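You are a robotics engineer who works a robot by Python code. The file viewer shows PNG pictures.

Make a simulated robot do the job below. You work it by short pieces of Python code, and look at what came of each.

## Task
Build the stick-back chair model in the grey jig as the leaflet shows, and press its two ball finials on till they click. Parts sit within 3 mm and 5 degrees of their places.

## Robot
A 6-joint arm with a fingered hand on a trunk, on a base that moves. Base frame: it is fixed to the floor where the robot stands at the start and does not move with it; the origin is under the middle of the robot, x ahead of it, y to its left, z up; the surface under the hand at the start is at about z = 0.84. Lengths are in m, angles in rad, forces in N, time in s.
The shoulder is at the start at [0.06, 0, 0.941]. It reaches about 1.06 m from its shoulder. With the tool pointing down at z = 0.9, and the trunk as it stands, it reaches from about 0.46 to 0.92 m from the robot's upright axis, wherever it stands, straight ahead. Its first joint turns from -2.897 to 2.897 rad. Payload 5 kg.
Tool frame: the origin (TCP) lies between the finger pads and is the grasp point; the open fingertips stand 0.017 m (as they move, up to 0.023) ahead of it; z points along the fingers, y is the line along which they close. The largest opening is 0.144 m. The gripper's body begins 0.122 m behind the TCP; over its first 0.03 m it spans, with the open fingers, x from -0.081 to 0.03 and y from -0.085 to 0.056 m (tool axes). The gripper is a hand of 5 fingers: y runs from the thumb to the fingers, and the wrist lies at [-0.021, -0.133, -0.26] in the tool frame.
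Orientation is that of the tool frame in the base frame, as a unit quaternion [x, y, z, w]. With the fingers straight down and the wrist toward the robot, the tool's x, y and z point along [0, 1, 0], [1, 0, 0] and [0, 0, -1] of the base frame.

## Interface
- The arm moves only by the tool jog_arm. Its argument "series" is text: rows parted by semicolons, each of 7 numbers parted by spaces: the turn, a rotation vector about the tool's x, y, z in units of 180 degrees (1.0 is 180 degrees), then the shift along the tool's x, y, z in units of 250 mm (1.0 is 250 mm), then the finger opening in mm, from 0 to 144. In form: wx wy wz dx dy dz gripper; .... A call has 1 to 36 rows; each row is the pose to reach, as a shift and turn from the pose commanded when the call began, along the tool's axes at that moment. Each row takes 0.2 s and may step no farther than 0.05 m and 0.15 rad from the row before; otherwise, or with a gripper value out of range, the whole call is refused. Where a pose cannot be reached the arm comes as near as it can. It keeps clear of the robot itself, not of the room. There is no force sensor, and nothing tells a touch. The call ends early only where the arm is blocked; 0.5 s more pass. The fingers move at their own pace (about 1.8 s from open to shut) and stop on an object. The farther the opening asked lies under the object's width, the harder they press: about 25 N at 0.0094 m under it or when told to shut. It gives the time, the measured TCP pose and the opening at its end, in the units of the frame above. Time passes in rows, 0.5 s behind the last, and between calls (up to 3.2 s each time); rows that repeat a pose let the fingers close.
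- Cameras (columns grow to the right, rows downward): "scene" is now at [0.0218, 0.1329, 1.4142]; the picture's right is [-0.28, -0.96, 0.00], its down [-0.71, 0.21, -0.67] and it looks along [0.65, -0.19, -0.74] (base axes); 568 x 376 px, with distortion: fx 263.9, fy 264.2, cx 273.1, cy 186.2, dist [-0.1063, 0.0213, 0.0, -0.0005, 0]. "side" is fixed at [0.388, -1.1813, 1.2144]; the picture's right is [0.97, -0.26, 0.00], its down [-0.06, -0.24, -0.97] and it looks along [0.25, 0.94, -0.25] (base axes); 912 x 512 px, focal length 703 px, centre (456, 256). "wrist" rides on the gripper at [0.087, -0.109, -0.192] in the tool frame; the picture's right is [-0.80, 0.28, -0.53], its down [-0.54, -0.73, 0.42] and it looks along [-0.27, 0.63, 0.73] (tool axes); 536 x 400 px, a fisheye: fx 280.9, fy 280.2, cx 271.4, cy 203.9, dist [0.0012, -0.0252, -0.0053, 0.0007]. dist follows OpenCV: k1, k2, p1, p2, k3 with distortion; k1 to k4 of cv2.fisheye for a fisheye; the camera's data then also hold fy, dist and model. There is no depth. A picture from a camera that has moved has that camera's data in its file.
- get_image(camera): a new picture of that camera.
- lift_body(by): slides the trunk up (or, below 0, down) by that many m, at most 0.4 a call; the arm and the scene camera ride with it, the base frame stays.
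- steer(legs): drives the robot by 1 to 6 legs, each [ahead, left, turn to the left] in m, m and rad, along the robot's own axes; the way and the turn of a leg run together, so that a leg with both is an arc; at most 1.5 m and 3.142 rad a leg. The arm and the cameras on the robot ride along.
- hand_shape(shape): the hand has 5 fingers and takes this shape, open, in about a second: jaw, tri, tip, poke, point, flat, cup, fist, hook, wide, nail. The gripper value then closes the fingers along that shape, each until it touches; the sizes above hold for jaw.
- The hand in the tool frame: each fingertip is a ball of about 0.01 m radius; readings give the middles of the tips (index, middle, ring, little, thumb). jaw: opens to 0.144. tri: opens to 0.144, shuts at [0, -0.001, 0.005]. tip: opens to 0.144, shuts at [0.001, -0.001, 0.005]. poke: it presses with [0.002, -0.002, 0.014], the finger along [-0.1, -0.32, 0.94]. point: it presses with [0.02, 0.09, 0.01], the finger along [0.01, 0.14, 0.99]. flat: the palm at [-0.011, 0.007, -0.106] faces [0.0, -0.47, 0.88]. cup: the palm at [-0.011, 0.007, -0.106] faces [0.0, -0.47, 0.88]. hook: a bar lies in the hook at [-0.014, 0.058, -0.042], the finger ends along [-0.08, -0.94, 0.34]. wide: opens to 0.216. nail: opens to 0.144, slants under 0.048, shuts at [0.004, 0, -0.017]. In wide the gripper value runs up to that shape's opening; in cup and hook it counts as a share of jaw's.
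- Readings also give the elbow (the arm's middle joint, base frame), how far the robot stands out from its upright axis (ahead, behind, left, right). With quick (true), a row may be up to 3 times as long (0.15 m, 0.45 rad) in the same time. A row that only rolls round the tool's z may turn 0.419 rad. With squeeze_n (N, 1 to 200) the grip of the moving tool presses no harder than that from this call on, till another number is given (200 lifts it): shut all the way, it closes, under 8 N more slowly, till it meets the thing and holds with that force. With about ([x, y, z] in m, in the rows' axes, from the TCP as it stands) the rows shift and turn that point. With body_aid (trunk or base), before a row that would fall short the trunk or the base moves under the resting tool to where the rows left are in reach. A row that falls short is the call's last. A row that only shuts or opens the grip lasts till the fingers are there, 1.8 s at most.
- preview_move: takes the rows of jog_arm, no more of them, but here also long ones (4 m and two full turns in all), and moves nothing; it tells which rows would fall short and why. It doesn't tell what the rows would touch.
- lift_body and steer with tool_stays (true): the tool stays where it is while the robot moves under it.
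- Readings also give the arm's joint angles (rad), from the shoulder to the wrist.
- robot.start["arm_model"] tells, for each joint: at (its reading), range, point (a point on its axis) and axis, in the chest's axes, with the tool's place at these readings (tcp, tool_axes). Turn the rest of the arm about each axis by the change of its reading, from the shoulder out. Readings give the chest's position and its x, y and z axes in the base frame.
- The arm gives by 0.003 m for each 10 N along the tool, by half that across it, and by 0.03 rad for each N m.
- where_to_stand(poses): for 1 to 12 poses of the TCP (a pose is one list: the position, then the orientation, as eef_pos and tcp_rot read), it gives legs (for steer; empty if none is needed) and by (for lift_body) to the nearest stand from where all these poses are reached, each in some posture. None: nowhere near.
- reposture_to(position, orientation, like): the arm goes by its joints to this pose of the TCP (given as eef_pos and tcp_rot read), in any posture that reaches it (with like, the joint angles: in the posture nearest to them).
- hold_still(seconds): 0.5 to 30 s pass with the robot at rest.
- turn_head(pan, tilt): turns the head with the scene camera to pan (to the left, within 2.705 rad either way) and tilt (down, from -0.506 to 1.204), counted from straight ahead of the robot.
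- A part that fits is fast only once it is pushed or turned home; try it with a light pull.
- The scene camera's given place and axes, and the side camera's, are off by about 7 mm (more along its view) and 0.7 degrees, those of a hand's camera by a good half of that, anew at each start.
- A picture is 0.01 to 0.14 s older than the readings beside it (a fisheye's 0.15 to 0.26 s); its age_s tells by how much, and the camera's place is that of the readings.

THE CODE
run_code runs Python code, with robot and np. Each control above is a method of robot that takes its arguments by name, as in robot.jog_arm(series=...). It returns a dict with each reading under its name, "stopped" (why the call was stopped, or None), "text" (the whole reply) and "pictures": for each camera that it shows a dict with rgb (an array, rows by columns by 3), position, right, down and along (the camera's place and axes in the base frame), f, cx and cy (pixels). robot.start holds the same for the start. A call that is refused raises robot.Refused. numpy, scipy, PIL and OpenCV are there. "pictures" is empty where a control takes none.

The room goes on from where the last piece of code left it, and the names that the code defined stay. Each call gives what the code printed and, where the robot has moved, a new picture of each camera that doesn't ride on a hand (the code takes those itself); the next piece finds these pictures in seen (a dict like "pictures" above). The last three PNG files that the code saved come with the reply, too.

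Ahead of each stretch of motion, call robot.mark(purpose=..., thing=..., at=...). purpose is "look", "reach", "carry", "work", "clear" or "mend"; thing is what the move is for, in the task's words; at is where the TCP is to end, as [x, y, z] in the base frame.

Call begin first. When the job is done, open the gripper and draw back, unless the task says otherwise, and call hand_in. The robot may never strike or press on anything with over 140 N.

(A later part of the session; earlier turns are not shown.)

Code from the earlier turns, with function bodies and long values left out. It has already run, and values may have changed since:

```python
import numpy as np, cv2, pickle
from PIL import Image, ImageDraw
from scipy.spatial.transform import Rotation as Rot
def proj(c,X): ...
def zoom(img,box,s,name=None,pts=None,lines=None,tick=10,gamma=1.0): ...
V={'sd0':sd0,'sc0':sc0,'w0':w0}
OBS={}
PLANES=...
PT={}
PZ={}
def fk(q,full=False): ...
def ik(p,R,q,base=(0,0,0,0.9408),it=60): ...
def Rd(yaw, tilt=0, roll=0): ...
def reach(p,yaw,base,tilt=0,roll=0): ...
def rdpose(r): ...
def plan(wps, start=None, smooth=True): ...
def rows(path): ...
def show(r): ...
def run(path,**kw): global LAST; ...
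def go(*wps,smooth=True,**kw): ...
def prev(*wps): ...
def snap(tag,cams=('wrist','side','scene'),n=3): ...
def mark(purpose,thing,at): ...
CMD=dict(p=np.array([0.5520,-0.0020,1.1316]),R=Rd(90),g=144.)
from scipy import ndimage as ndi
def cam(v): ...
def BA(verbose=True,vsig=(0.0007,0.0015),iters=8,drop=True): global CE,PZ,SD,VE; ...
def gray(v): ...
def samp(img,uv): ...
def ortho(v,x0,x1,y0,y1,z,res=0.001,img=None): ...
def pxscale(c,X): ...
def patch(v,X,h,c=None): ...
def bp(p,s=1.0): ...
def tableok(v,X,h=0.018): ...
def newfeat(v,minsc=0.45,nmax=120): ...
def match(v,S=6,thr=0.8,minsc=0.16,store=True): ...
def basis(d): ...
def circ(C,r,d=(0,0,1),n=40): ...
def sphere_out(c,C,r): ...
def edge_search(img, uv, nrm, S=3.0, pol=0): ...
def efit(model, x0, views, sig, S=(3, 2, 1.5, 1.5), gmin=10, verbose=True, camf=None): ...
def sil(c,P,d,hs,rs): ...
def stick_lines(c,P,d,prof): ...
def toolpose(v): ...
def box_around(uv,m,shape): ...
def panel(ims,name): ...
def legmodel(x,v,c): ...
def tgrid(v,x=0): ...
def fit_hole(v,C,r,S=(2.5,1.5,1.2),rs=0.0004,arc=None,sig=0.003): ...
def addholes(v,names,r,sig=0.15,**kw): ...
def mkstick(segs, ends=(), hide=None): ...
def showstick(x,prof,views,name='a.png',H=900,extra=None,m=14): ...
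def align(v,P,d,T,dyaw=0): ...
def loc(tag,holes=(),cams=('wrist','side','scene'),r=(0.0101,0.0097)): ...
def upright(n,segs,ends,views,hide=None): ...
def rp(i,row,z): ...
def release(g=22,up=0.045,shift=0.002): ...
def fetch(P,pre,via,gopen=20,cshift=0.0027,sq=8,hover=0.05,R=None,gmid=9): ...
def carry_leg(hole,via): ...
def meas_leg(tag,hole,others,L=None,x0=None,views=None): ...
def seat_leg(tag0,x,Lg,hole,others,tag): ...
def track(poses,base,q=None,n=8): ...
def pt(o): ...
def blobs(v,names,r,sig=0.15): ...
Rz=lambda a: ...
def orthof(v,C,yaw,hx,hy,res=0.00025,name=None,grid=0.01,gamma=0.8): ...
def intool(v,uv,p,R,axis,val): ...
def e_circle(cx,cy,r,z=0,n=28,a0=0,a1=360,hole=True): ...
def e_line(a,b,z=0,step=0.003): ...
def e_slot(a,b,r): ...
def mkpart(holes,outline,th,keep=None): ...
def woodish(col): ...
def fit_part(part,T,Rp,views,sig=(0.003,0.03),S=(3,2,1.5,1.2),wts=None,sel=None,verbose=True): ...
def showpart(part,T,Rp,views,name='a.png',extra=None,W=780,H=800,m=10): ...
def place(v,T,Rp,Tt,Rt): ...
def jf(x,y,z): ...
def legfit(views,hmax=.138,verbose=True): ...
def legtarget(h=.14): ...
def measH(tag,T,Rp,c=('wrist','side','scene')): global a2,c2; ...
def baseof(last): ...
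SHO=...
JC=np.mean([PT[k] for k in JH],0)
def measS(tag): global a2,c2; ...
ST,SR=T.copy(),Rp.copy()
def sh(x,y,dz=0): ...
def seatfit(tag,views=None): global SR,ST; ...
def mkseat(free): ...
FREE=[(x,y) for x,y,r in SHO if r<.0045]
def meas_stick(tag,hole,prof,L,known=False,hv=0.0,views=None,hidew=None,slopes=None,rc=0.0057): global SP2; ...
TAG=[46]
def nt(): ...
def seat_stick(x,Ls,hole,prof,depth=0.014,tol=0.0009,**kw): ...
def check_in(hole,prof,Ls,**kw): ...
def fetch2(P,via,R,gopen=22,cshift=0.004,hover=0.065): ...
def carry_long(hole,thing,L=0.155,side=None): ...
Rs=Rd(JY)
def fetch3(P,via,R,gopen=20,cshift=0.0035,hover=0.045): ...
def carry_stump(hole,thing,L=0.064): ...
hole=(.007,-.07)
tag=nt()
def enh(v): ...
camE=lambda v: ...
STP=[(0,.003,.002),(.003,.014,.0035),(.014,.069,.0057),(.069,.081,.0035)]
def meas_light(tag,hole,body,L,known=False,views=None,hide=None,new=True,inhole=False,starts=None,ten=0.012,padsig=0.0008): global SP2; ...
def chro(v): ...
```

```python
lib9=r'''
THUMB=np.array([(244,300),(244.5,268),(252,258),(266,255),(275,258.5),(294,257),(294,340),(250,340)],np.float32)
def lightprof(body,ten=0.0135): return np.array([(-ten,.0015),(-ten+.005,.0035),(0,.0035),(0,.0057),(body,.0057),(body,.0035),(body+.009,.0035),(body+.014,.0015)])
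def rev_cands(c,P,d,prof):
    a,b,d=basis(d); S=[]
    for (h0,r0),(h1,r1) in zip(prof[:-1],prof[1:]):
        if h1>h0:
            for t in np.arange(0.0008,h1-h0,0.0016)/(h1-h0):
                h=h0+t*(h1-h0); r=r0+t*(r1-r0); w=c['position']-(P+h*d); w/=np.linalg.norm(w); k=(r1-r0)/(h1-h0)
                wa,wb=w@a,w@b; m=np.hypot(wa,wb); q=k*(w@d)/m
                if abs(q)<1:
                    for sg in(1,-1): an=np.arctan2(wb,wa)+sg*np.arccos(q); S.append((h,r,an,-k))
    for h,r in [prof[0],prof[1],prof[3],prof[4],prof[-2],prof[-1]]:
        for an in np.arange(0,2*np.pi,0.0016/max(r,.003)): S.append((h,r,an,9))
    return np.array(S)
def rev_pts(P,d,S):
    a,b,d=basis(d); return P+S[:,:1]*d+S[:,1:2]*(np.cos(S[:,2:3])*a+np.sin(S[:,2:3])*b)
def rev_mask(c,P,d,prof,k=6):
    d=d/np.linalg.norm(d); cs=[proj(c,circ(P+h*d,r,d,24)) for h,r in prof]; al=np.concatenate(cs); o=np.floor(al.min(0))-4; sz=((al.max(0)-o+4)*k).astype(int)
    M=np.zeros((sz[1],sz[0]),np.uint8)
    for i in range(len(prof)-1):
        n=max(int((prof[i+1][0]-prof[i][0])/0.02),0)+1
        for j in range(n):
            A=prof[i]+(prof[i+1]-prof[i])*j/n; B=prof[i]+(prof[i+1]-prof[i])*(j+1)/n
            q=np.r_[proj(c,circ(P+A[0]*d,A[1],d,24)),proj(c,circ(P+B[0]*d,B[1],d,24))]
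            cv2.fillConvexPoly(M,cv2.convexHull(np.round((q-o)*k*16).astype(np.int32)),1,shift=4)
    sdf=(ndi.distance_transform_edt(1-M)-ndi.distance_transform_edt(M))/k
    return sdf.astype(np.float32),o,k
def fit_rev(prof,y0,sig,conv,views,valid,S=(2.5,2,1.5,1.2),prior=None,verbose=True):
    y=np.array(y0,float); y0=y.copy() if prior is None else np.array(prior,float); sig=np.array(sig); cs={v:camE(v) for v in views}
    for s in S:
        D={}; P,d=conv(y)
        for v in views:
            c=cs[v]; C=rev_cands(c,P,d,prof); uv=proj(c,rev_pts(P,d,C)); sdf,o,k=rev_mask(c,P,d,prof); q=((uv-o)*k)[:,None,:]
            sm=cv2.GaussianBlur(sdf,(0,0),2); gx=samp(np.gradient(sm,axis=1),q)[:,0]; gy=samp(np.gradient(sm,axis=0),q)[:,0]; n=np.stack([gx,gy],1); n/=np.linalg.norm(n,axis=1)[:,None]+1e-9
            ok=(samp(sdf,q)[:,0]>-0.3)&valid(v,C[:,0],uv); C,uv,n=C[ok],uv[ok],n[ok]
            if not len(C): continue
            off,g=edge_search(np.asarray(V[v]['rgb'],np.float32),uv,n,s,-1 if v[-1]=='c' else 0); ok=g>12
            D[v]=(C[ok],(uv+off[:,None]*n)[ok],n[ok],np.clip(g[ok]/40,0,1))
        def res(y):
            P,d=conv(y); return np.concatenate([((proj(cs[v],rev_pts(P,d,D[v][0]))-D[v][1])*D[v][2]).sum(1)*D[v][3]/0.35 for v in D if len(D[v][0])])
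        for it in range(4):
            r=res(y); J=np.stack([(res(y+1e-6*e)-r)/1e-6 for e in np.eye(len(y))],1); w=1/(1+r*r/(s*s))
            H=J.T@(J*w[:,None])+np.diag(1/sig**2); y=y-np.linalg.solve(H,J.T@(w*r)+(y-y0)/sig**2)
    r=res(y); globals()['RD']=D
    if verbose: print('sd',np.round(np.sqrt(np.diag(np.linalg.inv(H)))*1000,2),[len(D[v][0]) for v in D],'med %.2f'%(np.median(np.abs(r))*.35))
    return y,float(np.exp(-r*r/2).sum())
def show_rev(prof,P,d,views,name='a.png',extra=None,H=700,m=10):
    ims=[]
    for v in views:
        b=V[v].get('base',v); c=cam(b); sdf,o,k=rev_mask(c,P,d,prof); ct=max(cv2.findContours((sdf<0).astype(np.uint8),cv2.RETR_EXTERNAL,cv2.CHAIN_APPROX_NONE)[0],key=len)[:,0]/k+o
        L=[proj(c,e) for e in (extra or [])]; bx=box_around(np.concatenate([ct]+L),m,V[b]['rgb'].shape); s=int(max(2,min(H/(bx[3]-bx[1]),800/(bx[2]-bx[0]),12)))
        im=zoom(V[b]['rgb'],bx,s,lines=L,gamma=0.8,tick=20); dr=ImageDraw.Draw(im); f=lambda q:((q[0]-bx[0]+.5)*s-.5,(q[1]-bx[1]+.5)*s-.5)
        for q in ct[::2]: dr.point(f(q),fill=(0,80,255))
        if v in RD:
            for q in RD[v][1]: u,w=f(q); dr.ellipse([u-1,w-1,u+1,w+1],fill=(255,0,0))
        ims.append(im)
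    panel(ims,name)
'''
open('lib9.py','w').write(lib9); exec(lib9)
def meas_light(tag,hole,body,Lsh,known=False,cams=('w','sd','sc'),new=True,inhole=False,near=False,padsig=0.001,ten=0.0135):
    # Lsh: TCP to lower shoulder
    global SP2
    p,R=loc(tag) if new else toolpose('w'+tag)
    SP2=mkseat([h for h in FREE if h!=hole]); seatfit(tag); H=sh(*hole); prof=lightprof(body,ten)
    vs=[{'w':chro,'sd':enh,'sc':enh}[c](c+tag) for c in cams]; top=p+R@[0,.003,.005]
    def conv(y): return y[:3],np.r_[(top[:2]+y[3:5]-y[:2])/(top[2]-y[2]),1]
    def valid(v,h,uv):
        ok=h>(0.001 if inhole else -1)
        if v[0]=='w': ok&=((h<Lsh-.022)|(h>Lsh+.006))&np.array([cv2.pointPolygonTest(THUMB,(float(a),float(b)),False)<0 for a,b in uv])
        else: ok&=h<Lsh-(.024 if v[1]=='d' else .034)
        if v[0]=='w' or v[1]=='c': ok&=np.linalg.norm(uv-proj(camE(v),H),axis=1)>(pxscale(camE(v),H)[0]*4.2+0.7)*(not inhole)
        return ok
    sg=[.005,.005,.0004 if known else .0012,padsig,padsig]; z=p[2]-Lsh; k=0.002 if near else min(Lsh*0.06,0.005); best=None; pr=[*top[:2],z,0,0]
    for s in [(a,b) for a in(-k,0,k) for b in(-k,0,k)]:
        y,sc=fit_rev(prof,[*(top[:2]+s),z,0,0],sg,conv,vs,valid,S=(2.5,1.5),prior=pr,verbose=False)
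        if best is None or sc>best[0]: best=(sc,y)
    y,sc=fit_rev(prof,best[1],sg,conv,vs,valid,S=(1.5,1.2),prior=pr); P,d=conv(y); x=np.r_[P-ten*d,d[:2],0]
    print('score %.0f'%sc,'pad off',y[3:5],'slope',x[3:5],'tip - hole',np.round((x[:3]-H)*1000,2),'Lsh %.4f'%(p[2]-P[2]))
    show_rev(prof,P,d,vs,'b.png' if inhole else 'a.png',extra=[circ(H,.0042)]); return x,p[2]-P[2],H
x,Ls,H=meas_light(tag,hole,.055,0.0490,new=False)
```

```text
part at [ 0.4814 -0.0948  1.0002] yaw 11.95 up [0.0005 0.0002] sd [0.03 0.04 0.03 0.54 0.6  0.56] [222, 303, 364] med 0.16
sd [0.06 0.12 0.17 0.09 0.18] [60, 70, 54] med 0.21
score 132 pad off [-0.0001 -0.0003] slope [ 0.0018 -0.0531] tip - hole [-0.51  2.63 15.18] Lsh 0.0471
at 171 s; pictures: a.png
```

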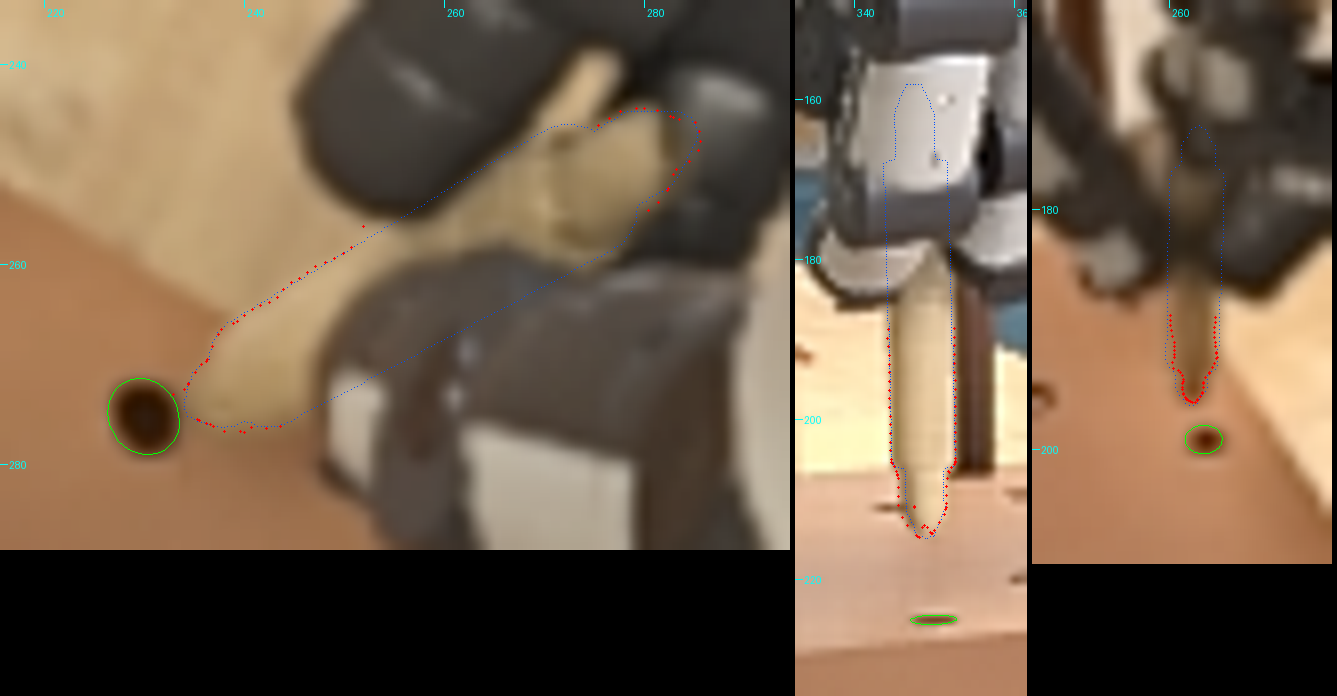

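```python
def seat_light(x,Ls,hole,body,tol=0.0015,**kw):
    H=sh(*hole); pn,Rn=align('w%d'%TAG[0],x[:3],np.r_[x[3:5],1],H+[0,0,0.003])
    go((pn,Rn,None,0.004,2),smooth=False)
    for k in range(3):
        x,_,H=meas_light(nt(),hole,body,Ls,known=True,near=True,**kw); er=x[:3]-H; a=np.hypot(*er[:2])
        if a<tol and np.hypot(*x[3:5])<0.03:
            q=CMD['p']+[-er[0]*.6,-er[1]*.6,-er[2]]
            go((q+[0,0,-0.003],None,None,0.003),(q+[0,0,-0.0145],None,None,0.004),smooth=False); print('inserted')
            x,L2,H=meas_light(nt(),hole,body,Ls,known=True,near=True,inhole=True,**kw); return True,x
        if k==2 or a>0.008: break
        pn,Rn=align('w%d'%TAG[0],x[:3],np.r_[x[3:5],1],H+[0,0,0.0025]); f=0.8
        go((CMD['p']+(pn-CMD['p'])*f,CMD['R']@Rot.from_rotvec(Rot.from_matrix(CMD['R'].T@Rn).as_rotvec()*f).as_matrix(),None,0.004,2),smooth=False)
    return False,x
ok,x=seat_light(x,Ls,hole,.055)
```

```text
t 171.8 stopped: None pos [ 0.5029 -0.1577  1.0642] err mm [-0.1  1.1  1.1] rot err [ 0.0011 -0.0016 -0.001 ] grip 0.0034
matches [53, 90] tcp [ 0.503  -0.1587  1.0644] act-cmd [0.1 0.  1.3] [-0.0009 -0.0031 -0.0033]
part at [ 0.4814 -0.0947  1.    ] yaw 11.97 up [0.0018 0.0002] sd [0.03 0.04 0.03 0.54 0.59 0.58] [210, 304, 361] med 0.17
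sd [0.08 0.17 0.2  0.09 0.19] [56, 65, 35] med 0.22
score 107 pad off [-0.0002 -0.0005] slope [0.0052 0.0009] tip - hole [ 0.44 -0.69  3.18] Lsh 0.0477
t 173.5 stopped: None pos [ 0.5033 -0.1583  1.049 ] err mm [0.6 0.1 3.5] rot err [ 0.0033 -0.0034 -0.001 ] grip 0.0036
inserted
matches [50, 87] tcp [ 0.5029 -0.1588  1.0473] act-cmd [ 0.2 -0.5  1.9] [-0.0007 -0.0021 -0.0013]
part at [ 0.4815 -0.0951  1.0001] yaw 12.00 up [ 0.0024 -0.0002] sd [0.03 0.04 0.04 0.59 0.62 0.6 ] [196, 281, 352] med 0.18
sd [0.14 0.34 0.38 0.12 0.25] [41, 26, 10] med 0.24
score 51 pad off [-0.0003 -0.001 ] slope [0.0068 0.0229] tip - hole [  0.    -2.14 -13.14] Lsh 0.0469
at 173 s; pictures: scene, side, a.png, b.png
```

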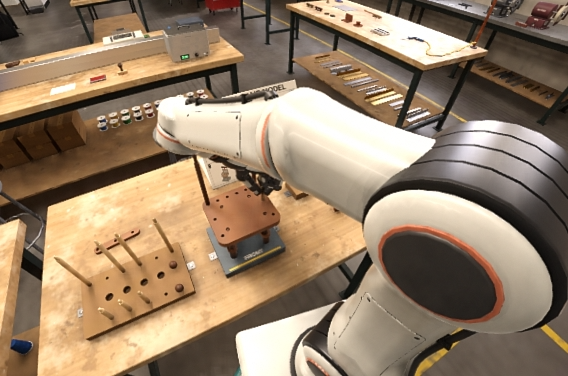

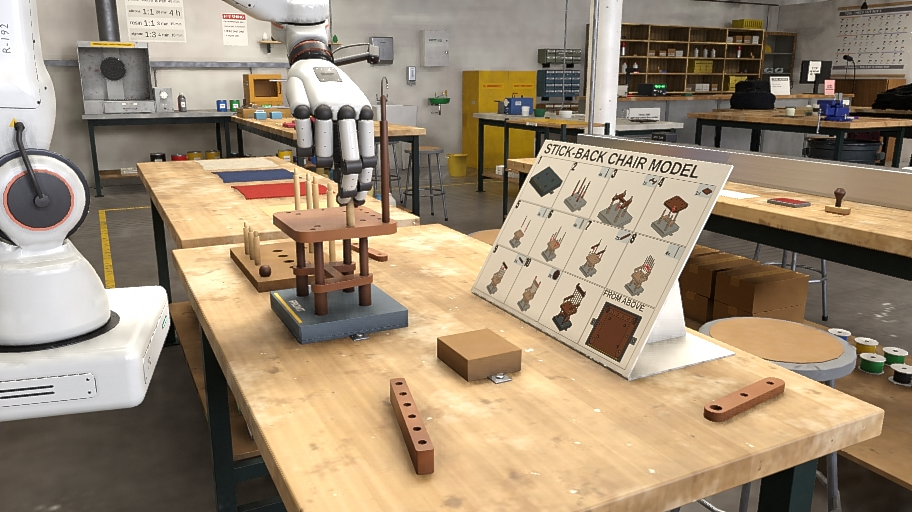

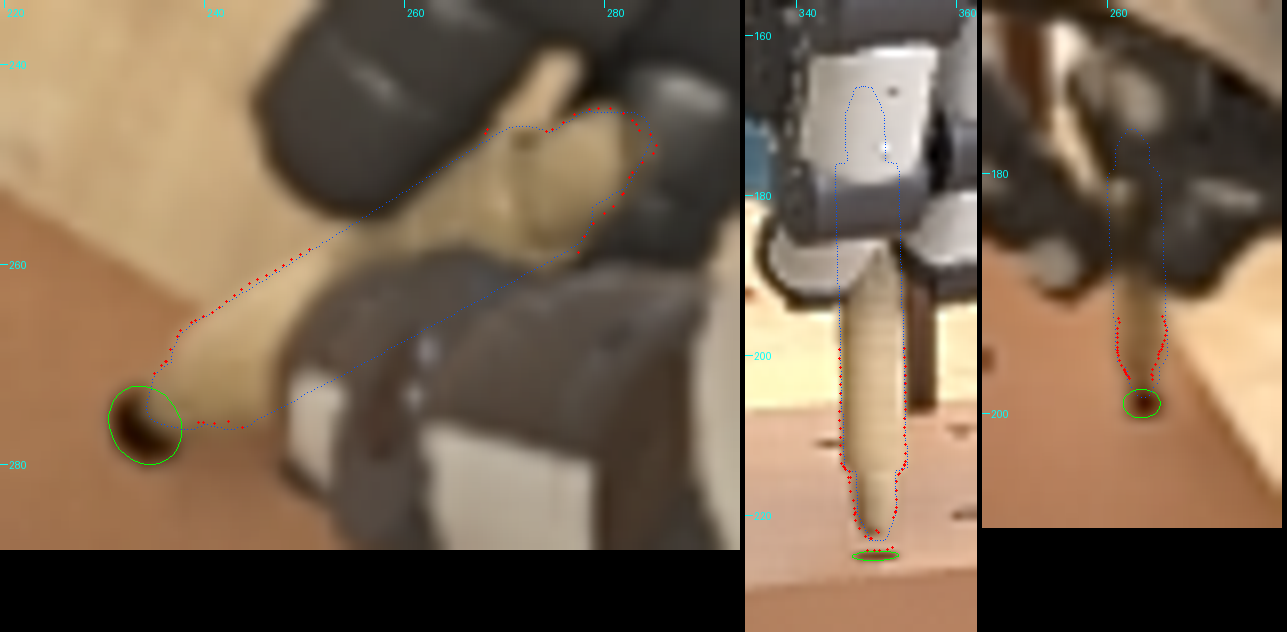

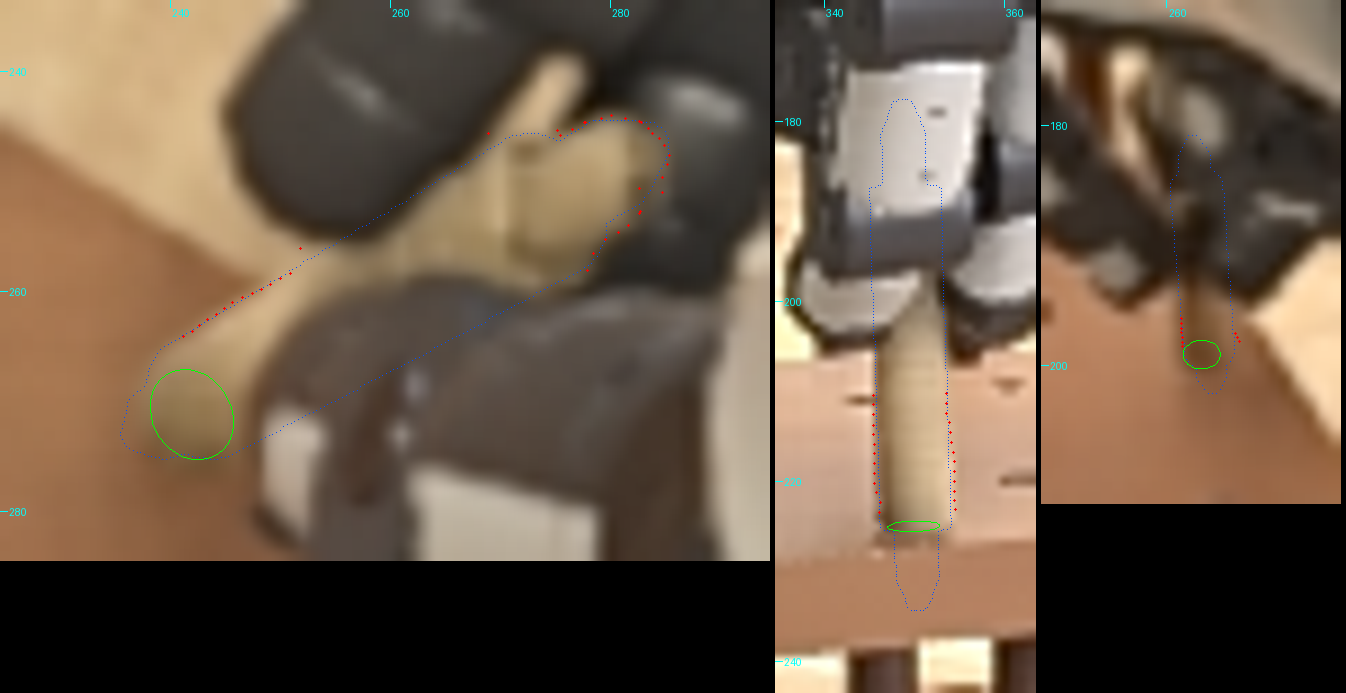

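```python
FREE.remove(hole)
def next_stump(i,prevname,name,hole,back):
    mark('clear',prevname,CMD['p']+[0,0,0.05])
    go(*release(g=20,up=0.052))
    P=rp(i,-1,0.9075)+[0.0003,0.0002,0]
    mark('reach',name,P)
    fetch3(P,[(v,Rs,20,0.04) for v in back]+[(jf(-.06,.17,1.09),Rs,20,0.04)],Rs)
    carry_stump(hole,name,L=0.060)
    return meas_light(nt(),hole,.055,0.048)
hole=(-.049,-.07)
x,Ls,H=next_stump(1,'first stump','second stump',hole,[sh(-.02,0,.1)])
```

```text
t 176.4 stopped: None pos [ 0.5028 -0.1597  1.099 ] err mm [-0.3  0.6  1.4] rot err [ 0.0029  0.0006 -0.0011] grip 0.0215
t 180.8 stopped: None pos [0.3641 0.1904 0.9071] err mm [ 0.7 -1.2 -0.4] rot err [-0.0022  0.0018 -0.0033] grip 0.0219
matches [62] tcp [0.3637 0.1905 0.9067] act-cmd [ 0.3 -1.2 -0.8] [-0.0036  0.0004 -0.0034]
stick in tool [-0.0005 -0.0019 -0.0008]
t 183.3 stopped: None pos [0.3615 0.1953 0.9066] err mm [-0.6 -0.5 -0.9] rot err [-0.0022  0.0018 -0.0033] grip 0.0073
[[0.0125, 0.0122, 0.0049], [-0.0127, 0.0106, 0.0044], [-0.0352, -0.0093, -0.0893], [-0.0506, -0.0082, -0.0971], [0.0001, -0.0112, 0.0033]]
gap 0.022600000000000002
t 188.9 stopped: None pos [ 0.4471 -0.1711  1.0732] err mm [-0.9 -0.4  2. ] rot err [-0.0022  0.0018 -0.0033] grip 0.0048
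matches [49, 86] tcp [ 0.4467 -0.1709  1.0728] act-cmd [-1.3 -0.2  1.6] [-0.003   0.0017 -0.005 ]
part at [ 0.4814 -0.0949  0.9999] yaw 11.87 up [0.0012 0.0003] sd [0.03 0.03 0.03 0.56 0.58 0.5 ] [264, 307, 323] med 0.16
sd [0.07 0.12 0.16 0.08 0.17] [51, 63, 37] med 0.23
score 102 pad off [-0.0008 -0.0009] slope [ 0.061  -0.0723] tip - hole [-4.68  2.68 13.14] Lsh 0.0462
at 189 s; pictures: scene, side, a.png
```

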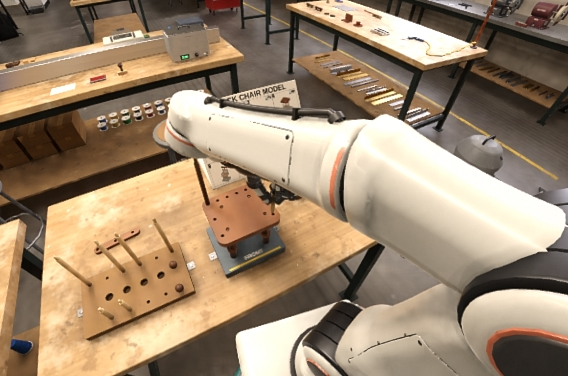

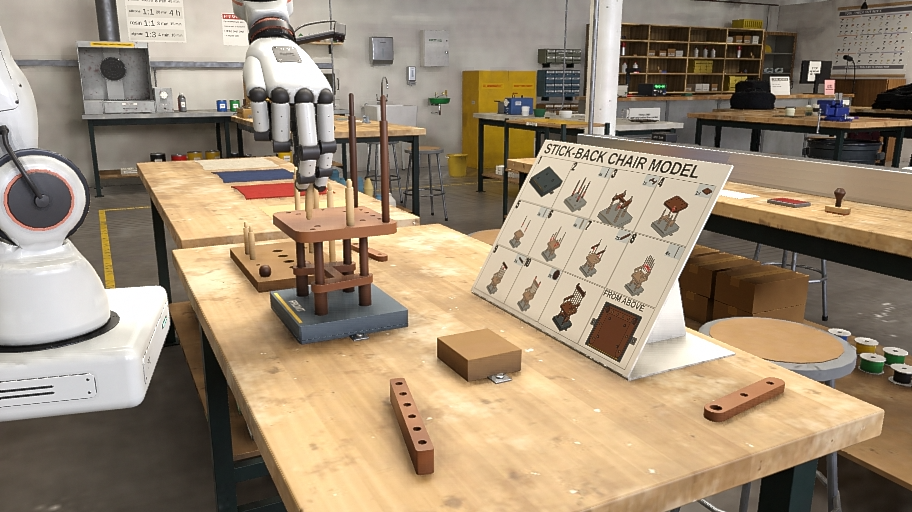

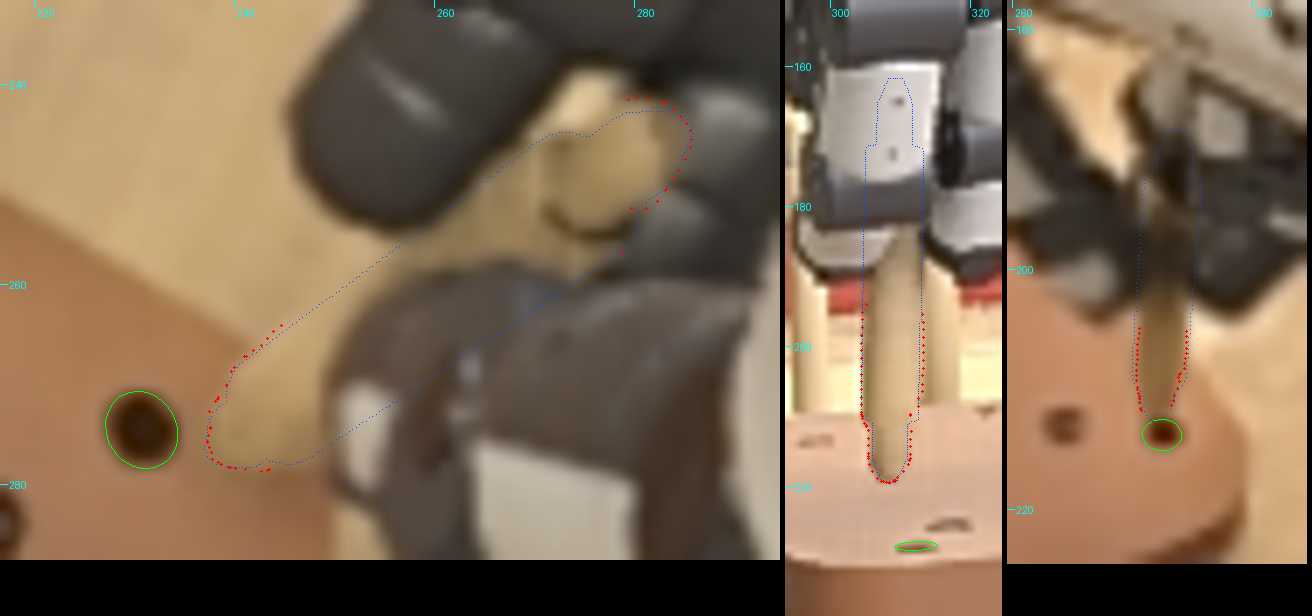

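```python
ok,x=seat_light(x,Ls,hole,.055)
```

```text
t 189.9 stopped: None pos [ 0.4491 -0.1684  1.0628] err mm [0.  0.7 1.8] rot err [-0.0034 -0.0054 -0.003 ] grip 0.0052
matches [37, 81] tcp [ 0.4476 -0.1696  1.0614] act-cmd [-1.5 -0.5  0.4] [-0.0012 -0.002  -0.0036]
part at [ 0.4804 -0.0952  1.0008] yaw 11.93 up [ 0.0058 -0.0032] sd [0.03 0.03 0.04 0.61 0.64 0.53] [257, 304, 312] med 0.25
sd [0.08 0.17 0.18 0.08 0.16] [39, 52, 34] med 0.27
score 82 pad off [-0.0001 -0.0002] slope [-0.0227  0.0052] tip - hole [2.64 0.44 2.43] Lsh 0.0447
t 190.5 stopped: None pos [ 0.4482 -0.1698  1.0625] err mm [ 0.2 -0.1  1.4] rot err [-0.0004  0.0034 -0.0017] grip 0.0052
matches [34, 83] tcp [ 0.4492 -0.1706  1.0631] act-cmd [ 1.2 -1.   2. ] [-0.0013 -0.0023 -0.0023]
part at [ 0.4821 -0.096   1.0006] yaw 11.96 up [-0.0008  0.0019] sd [0.03 0.04 0.03 0.56 0.61 0.54] [259, 307, 307] med 0.24
sd [0.09 0.17 0.21 0.08 0.18] [39, 60, 32] med 0.36
score 71 pad off [-0.0008 -0.0013] slope [-0.0037 -0.0131] tip - hole [0.75 0.08 2.62] Lsh 0.0463
t 191.9 stopped: None pos [ 0.4488 -0.1688  1.0473] err mm [1.2 0.9 3.3] rot err [-0.0022  0.0012 -0.0017] grip 0.0052
inserted
matches [37, 81] tcp [ 0.4471 -0.1704  1.0466] act-cmd [-0.5 -0.7  2.6] [-0.001  -0.0004 -0.0021]
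part at [ 0.4808 -0.0954  1.0002] yaw 12.04 up [ 0.0039 -0.0012] sd [0.03 0.03 0.04 0.59 0.58 0.48] [261, 289, 287] med 0.20
sd [0.13 0.37 0.38 0.1  0.26] [37, 19, 14] med 0.26
score 44 pad off [-0.0006 -0.0013] slope [-0.0144 -0.006 ] tip - hole [  0.59  -0.49 -13.14] Lsh 0.0460
at 192 s; pictures: scene, side, a.png, b.png
```

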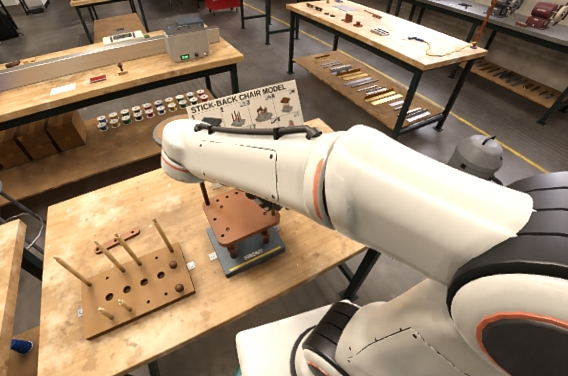

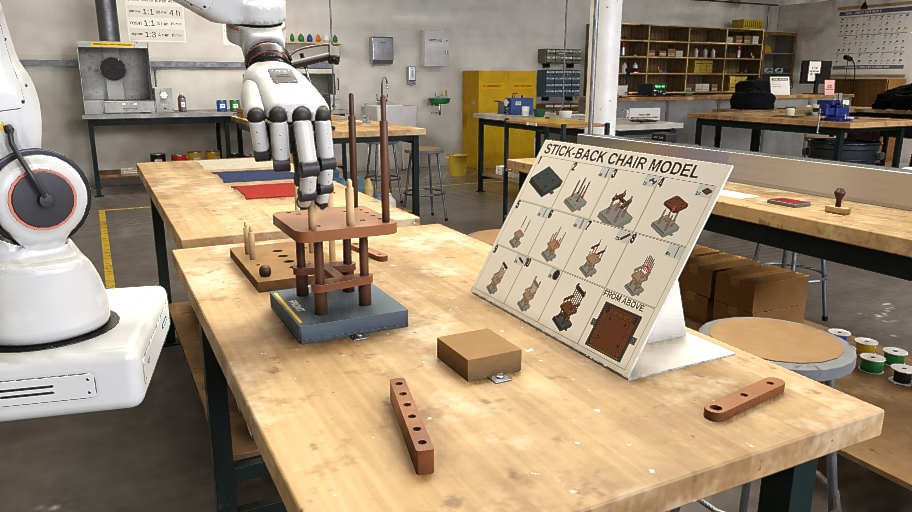

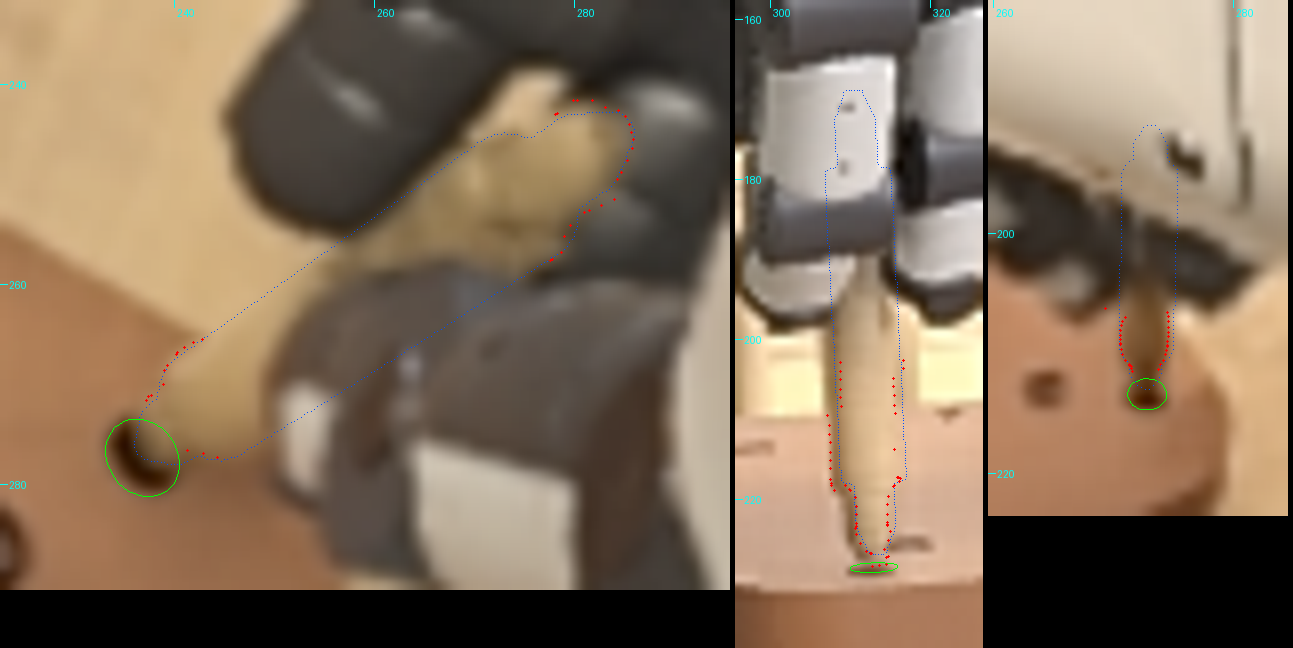

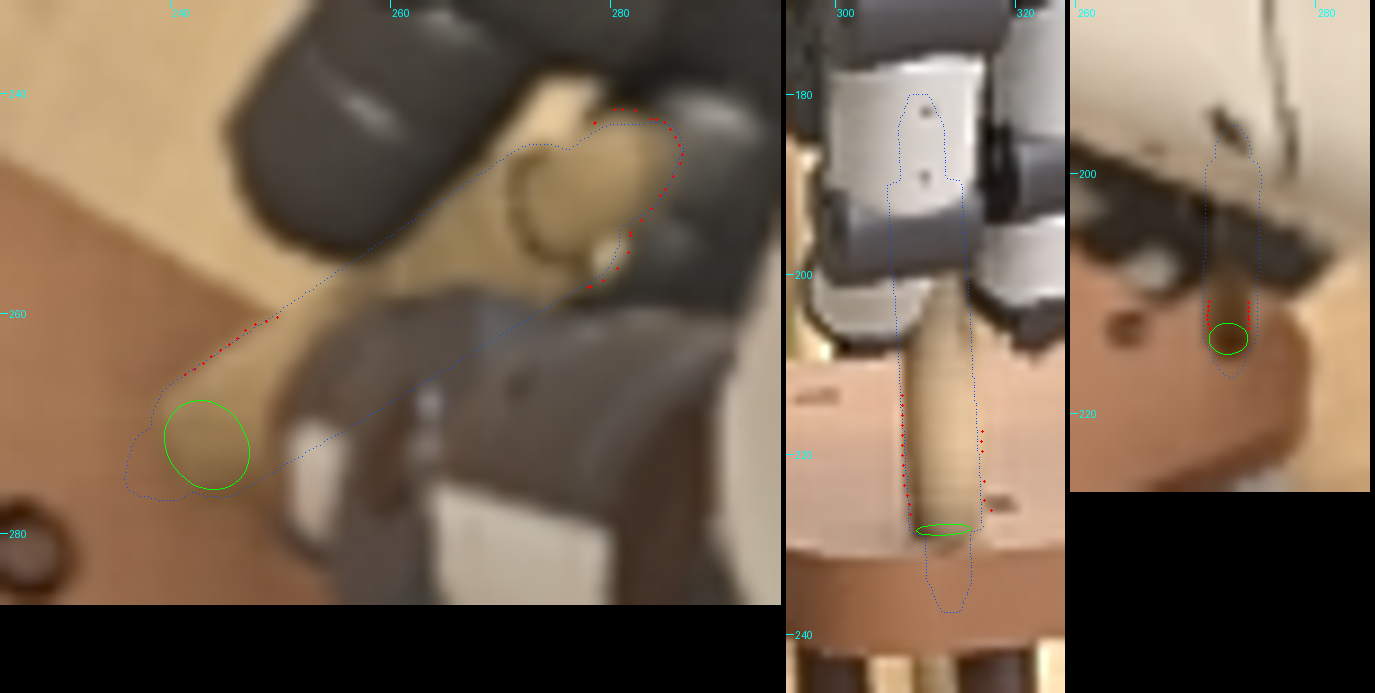

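```python
FREE.remove(hole)
PLANES['seat2']=['q%d'%i for i in range(14)]; PZ['seat2']=ST[2]
def tie_seat(v,free=None,sig=0.2):
    part=mkseat(FREE if free is None else free)
    try: T,Rp=fit_part(part,ST,SR,[v],sig=(0.002,0.002,0.002,0.006,0.006,0.01),S=(2.5,1.5,1.2),verbose=False)
    except Exception as ex: return 0
    P,e,n,w=PD[v]; r=np.abs(((proj(cam(v),P@Rp.T+T)-e)*n).sum(1)); k=0
    for i,(hx,hy,hr) in enumerate(SHO):
        m=(np.hypot(P[:,0]-hx,P[:,1]-hy)<hr+1e-4)&(r<0.8)
        if m.sum()>=13:
            OBS[(v,'q%d'%i)]=(proj(cam(v),T+Rp@[hx,hy,0]),sig); k+=1
            if 'q%d'%i not in PT: PT['q%d'%i]=ST+SR@[hx,hy,0]
    return k
ALLH=[(x,y) for x,y,r in SHO if r<.0045]
print([tie_seat(v,ALLH) for v in ['w41','sc41','w46','sc46']],[tie_seat(v) for v in V if v[0]=='w' and v[1:].isdigit() and int(v[1:])>=51 and V[v]['cmd']['p'][1]<0.05])
BA(False)
def loc(tag,holes=(),cams=('wrist','side','scene'),tie=True):
    snap(tag,cams); out=[]; vs=[v for v in ['w'+tag,'sc'+tag] if v in V]
    for v in vs: out.append(len(match(v,S=8)))
    BA(False,iters=3)
    if tie and np.linalg.norm(CMD['p'][:2]-JC[:2])<0.2:
        out+= [tie_seat(v,sig=0.2 if v[0]=='w' else 0.35) for v in vs]; BA(False,iters=3)
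    p,R=toolpose('w'+tag); print('matches',out,'tcp',p,'act-cmd',np.round((p-CMD['p'])*1000,1),np.round(Rot.from_matrix(R@CMD['R'].T).as_rotvec(),4)); return p,R
for t in range(TAG[0]-3,TAG[0]+1): SP2=mkseat(FREE); seatfit(str(t))
hole=(.007,.07)
x,Ls,H=next_stump(2,'second stump','third stump',hole,[])
```

```text
[10, 11, 11, 14] [8, 10, 10, 10, 8, 7, 7, 7, 9, 9, 9, 9]
part at [ 0.4813 -0.0953  0.9996] yaw 11.91 up [0.002  0.0001] sd [0.03 0.03 0.03 0.57 0.59 0.5 ] [264, 305, 323] med 0.17
part at [ 0.4812 -0.0953  0.9996] yaw 11.91 up [ 0.002 -0.   ] sd [0.03 0.03 0.03 0.55 0.6  0.5 ] [259, 308, 311] med 0.20
part at [ 0.4813 -0.0954  0.9997] yaw 11.93 up [0.0025 0.0006] sd [0.03 0.03 0.03 0.54 0.58 0.49] [259, 304, 309] med 0.18
part at [ 0.4813 -0.0954  0.9996] yaw 12.02 up [ 0.0023 -0.0005] sd [0.03 0.03 0.04 0.57 0.58 0.48] [261, 286, 287] med 0.20
t 194.8 stopped: None pos [ 0.4491 -0.1707  1.0996] err mm [1.1 1.  3.5] rot err [ 0.     -0.0005 -0.0016] grip 0.0207
t 199.2 stopped: None pos [0.3539 0.2375 0.9079] err mm [ 0.1 -1.2  0.4] rot err [-0.0062  0.0014 -0.0072] grip 0.0207
matches [56] tcp [0.3541 0.2384 0.9065] act-cmd [ 0.3 -0.3 -1. ] [-0.006   0.0009 -0.0064]
stick in tool [-0.0007 -0.001  -0.001 ]
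t 202.2 stopped: None pos [0.3524 0.2416 0.9062] err mm [-0.1 -0.5 -1.3] rot err [-0.0062  0.0014 -0.0053] grip 0.0046
[[0.0114, 0.0097, 0.0053], [-0.0124, 0.0138, 0.004], [-0.035, -0.0098, -0.0868], [-0.0509, -0.0099, -0.0954], [0.0006, -0.0101, 0.0023]]
gap 0.02185
t 207.1 stopped: None pos [ 0.4727 -0.0205  1.0712] err mm [-0.8  1.9  0.6] rot err [-0.0062  0.0014 -0.0072] grip 0.0037
matches [80, 67, 6, 4] tcp [ 0.4716 -0.0226  1.071 ] act-cmd [-1.9 -0.2  0.3] [-0.0058 -0.     -0.0067]
part at [ 0.4815 -0.0954  0.9996] yaw 12.07 up [ 0.0029 -0.0014] sd [0.04 0.04 0.04 0.59 0.7  0.75] [209, 277, 210] med 0.18
sd [0.07 0.13 0.18 0.09 0.16] [65, 65, 42] med 0.27
score 109 pad off [-0.0013 -0.0024] slope [-0.0207 -0.0628] tip - hole [-1.6   1.05 10.94] Lsh 0.0467
at 207 s; pictures: scene, side, a.png
```

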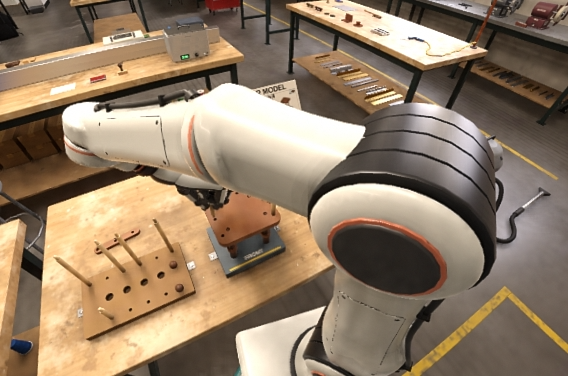

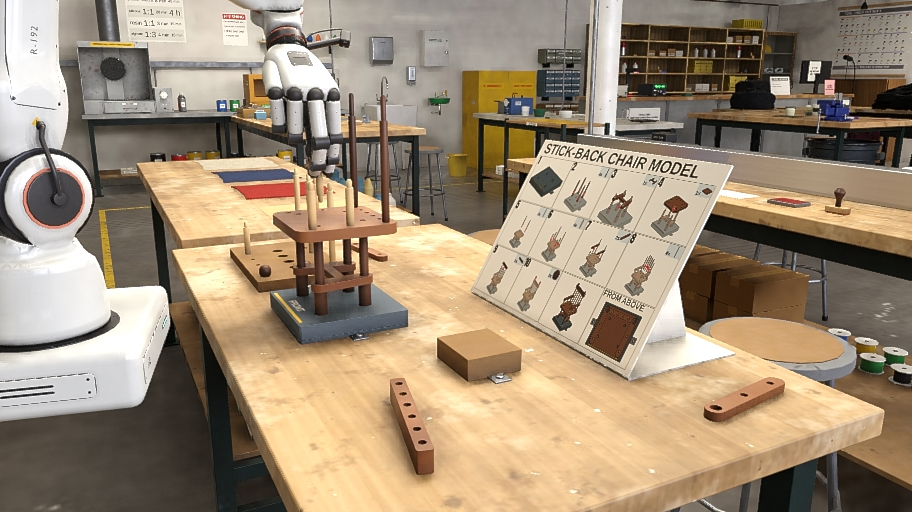

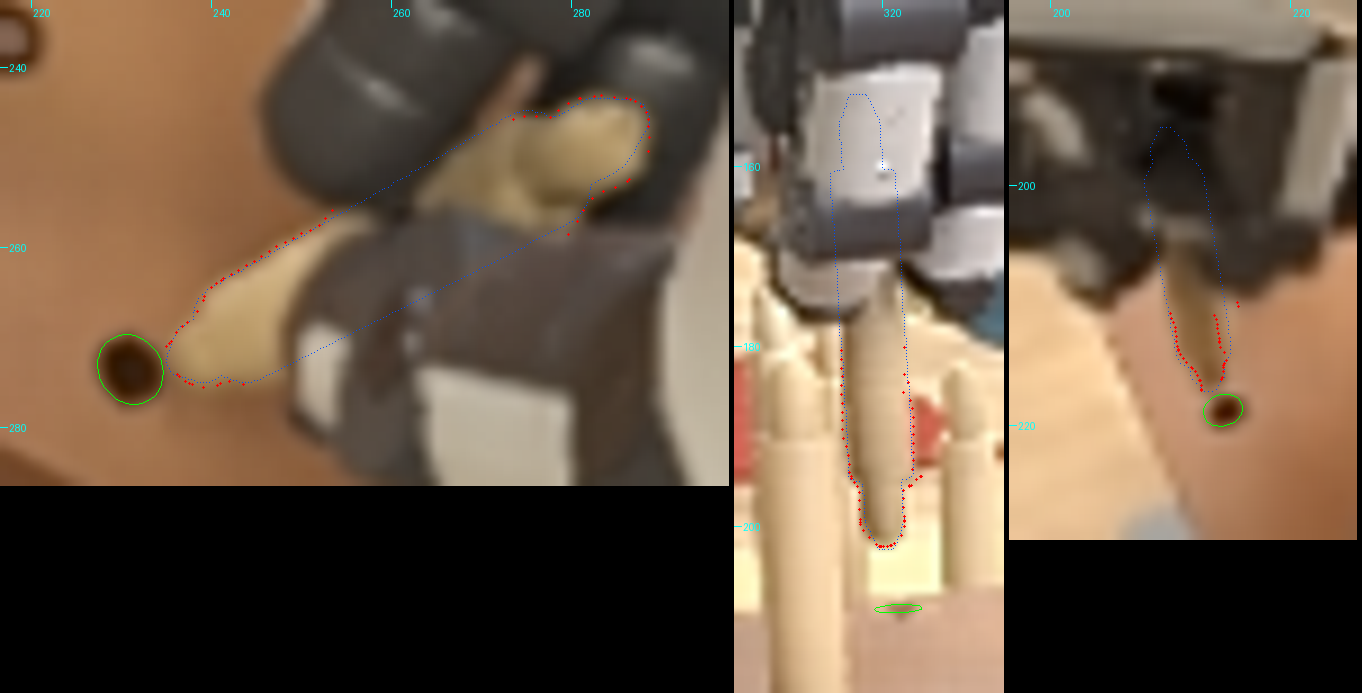

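```python
ok,x=seat_light(x,Ls,hole,.055,padsig=0.002)
```

```text
t 208.2 stopped: None pos [ 0.4755 -0.0173  1.0606] err mm [-0.9  2.4 -1.9] rot err [-0.0038  0.0006  0.0009] grip 0.0037
matches [76, 58, 3, 4] tcp [ 0.4764 -0.0183  1.0609] act-cmd [-0.   1.4 -1.6] [-0.0019 -0.0026  0.0002]
part at [ 0.4817 -0.0952  0.999 ] yaw 12.19 up [ 0.0012 -0.0001] sd [0.04 0.04 0.04 0.57 0.66 0.78] [222, 287, 182] med 0.18
sd [0.08 0.2  0.18 0.09 0.16] [56, 66, 32] med 0.24
score 89 pad off [-0.0018 -0.0028] slope [-0.0032  0.0193] tip - hole [ 1.51 -0.1   1.5 ] Lsh 0.0469
t 209.1 stopped: None pos [ 0.4754 -0.0185  1.0629] err mm [ 0.1  2.  -0.5] rot err [-0.0057  0.0034  0.0007] grip 0.0035
matches [79, 60, 4, 4] tcp [ 0.4745 -0.02    1.0616] act-cmd [-0.8  0.5 -1.8] [-0.0047 -0.0002  0.0006]
part at [ 0.4816 -0.0954  0.9991] yaw 12.09 up [ 0.0013 -0.0002] sd [0.04 0.04 0.04 0.57 0.66 0.77] [216, 292, 187] med 0.18
sd [0.08 0.22 0.19 0.09 0.16] [55, 65, 29] med 0.26
score 93 pad off [-0.0014 -0.0024] slope [0.0099 0.0324] tip - hole [-0.78 -1.9   2.69] Lsh 0.0463
t 209.8 stopped: None pos [ 0.4757 -0.0202  1.0654] err mm [0.2 0.4 2. ] rot err [-0.0005  0.0025  0.0025] grip 0.0035
matches [84, 62, 5, 4] tcp [ 0.4748 -0.02    1.0622] act-cmd [-0.7  0.5 -1.1] [-0.0091  0.0027  0.0018]
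part at [ 0.4814 -0.0958  0.9992] yaw 12.13 up [ 0.0025 -0.0013] sd [0.04 0.04 0.04 0.6  0.67 0.78] [211, 296, 200] med 0.20
sd [0.08 0.19 0.18 0.09 0.16] [50, 66, 32] med 0.22
score 99 pad off [-0.0014 -0.0025] slope [-0.0012 -0.0044] tip - hole [0.34 0.58 2.3 ] Lsh 0.0472
t 211.3 stopped: None pos [ 0.4758 -0.0212  1.0489] err mm [ 0.5 -0.3  2.3] rot err [-0.0025  0.0023  0.0004] grip 0.0035
inserted
matches [79, 61, 4, 3] tcp [ 0.475  -0.0202  1.0472] act-cmd [-0.3  0.7  0.6] [-0.0008  0.0004  0.0017]
part at [ 0.4815 -0.0956  0.9991] yaw 12.08 up [ 0.0027 -0.0008] sd [0.04 0.05 0.04 0.61 0.69 0.81] [196, 285, 169] med 0.19
sd [0.12 0.25 0.38 0.12 0.22] [43, 26, 14] med 0.16
score 61 pad off [-0.0018 -0.0026] slope [-0.005  0.033] tip - hole [  0.35  -1.95 -12.15] Lsh 0.0466
at 211 s; pictures: scene, side, a.png, b.png
```

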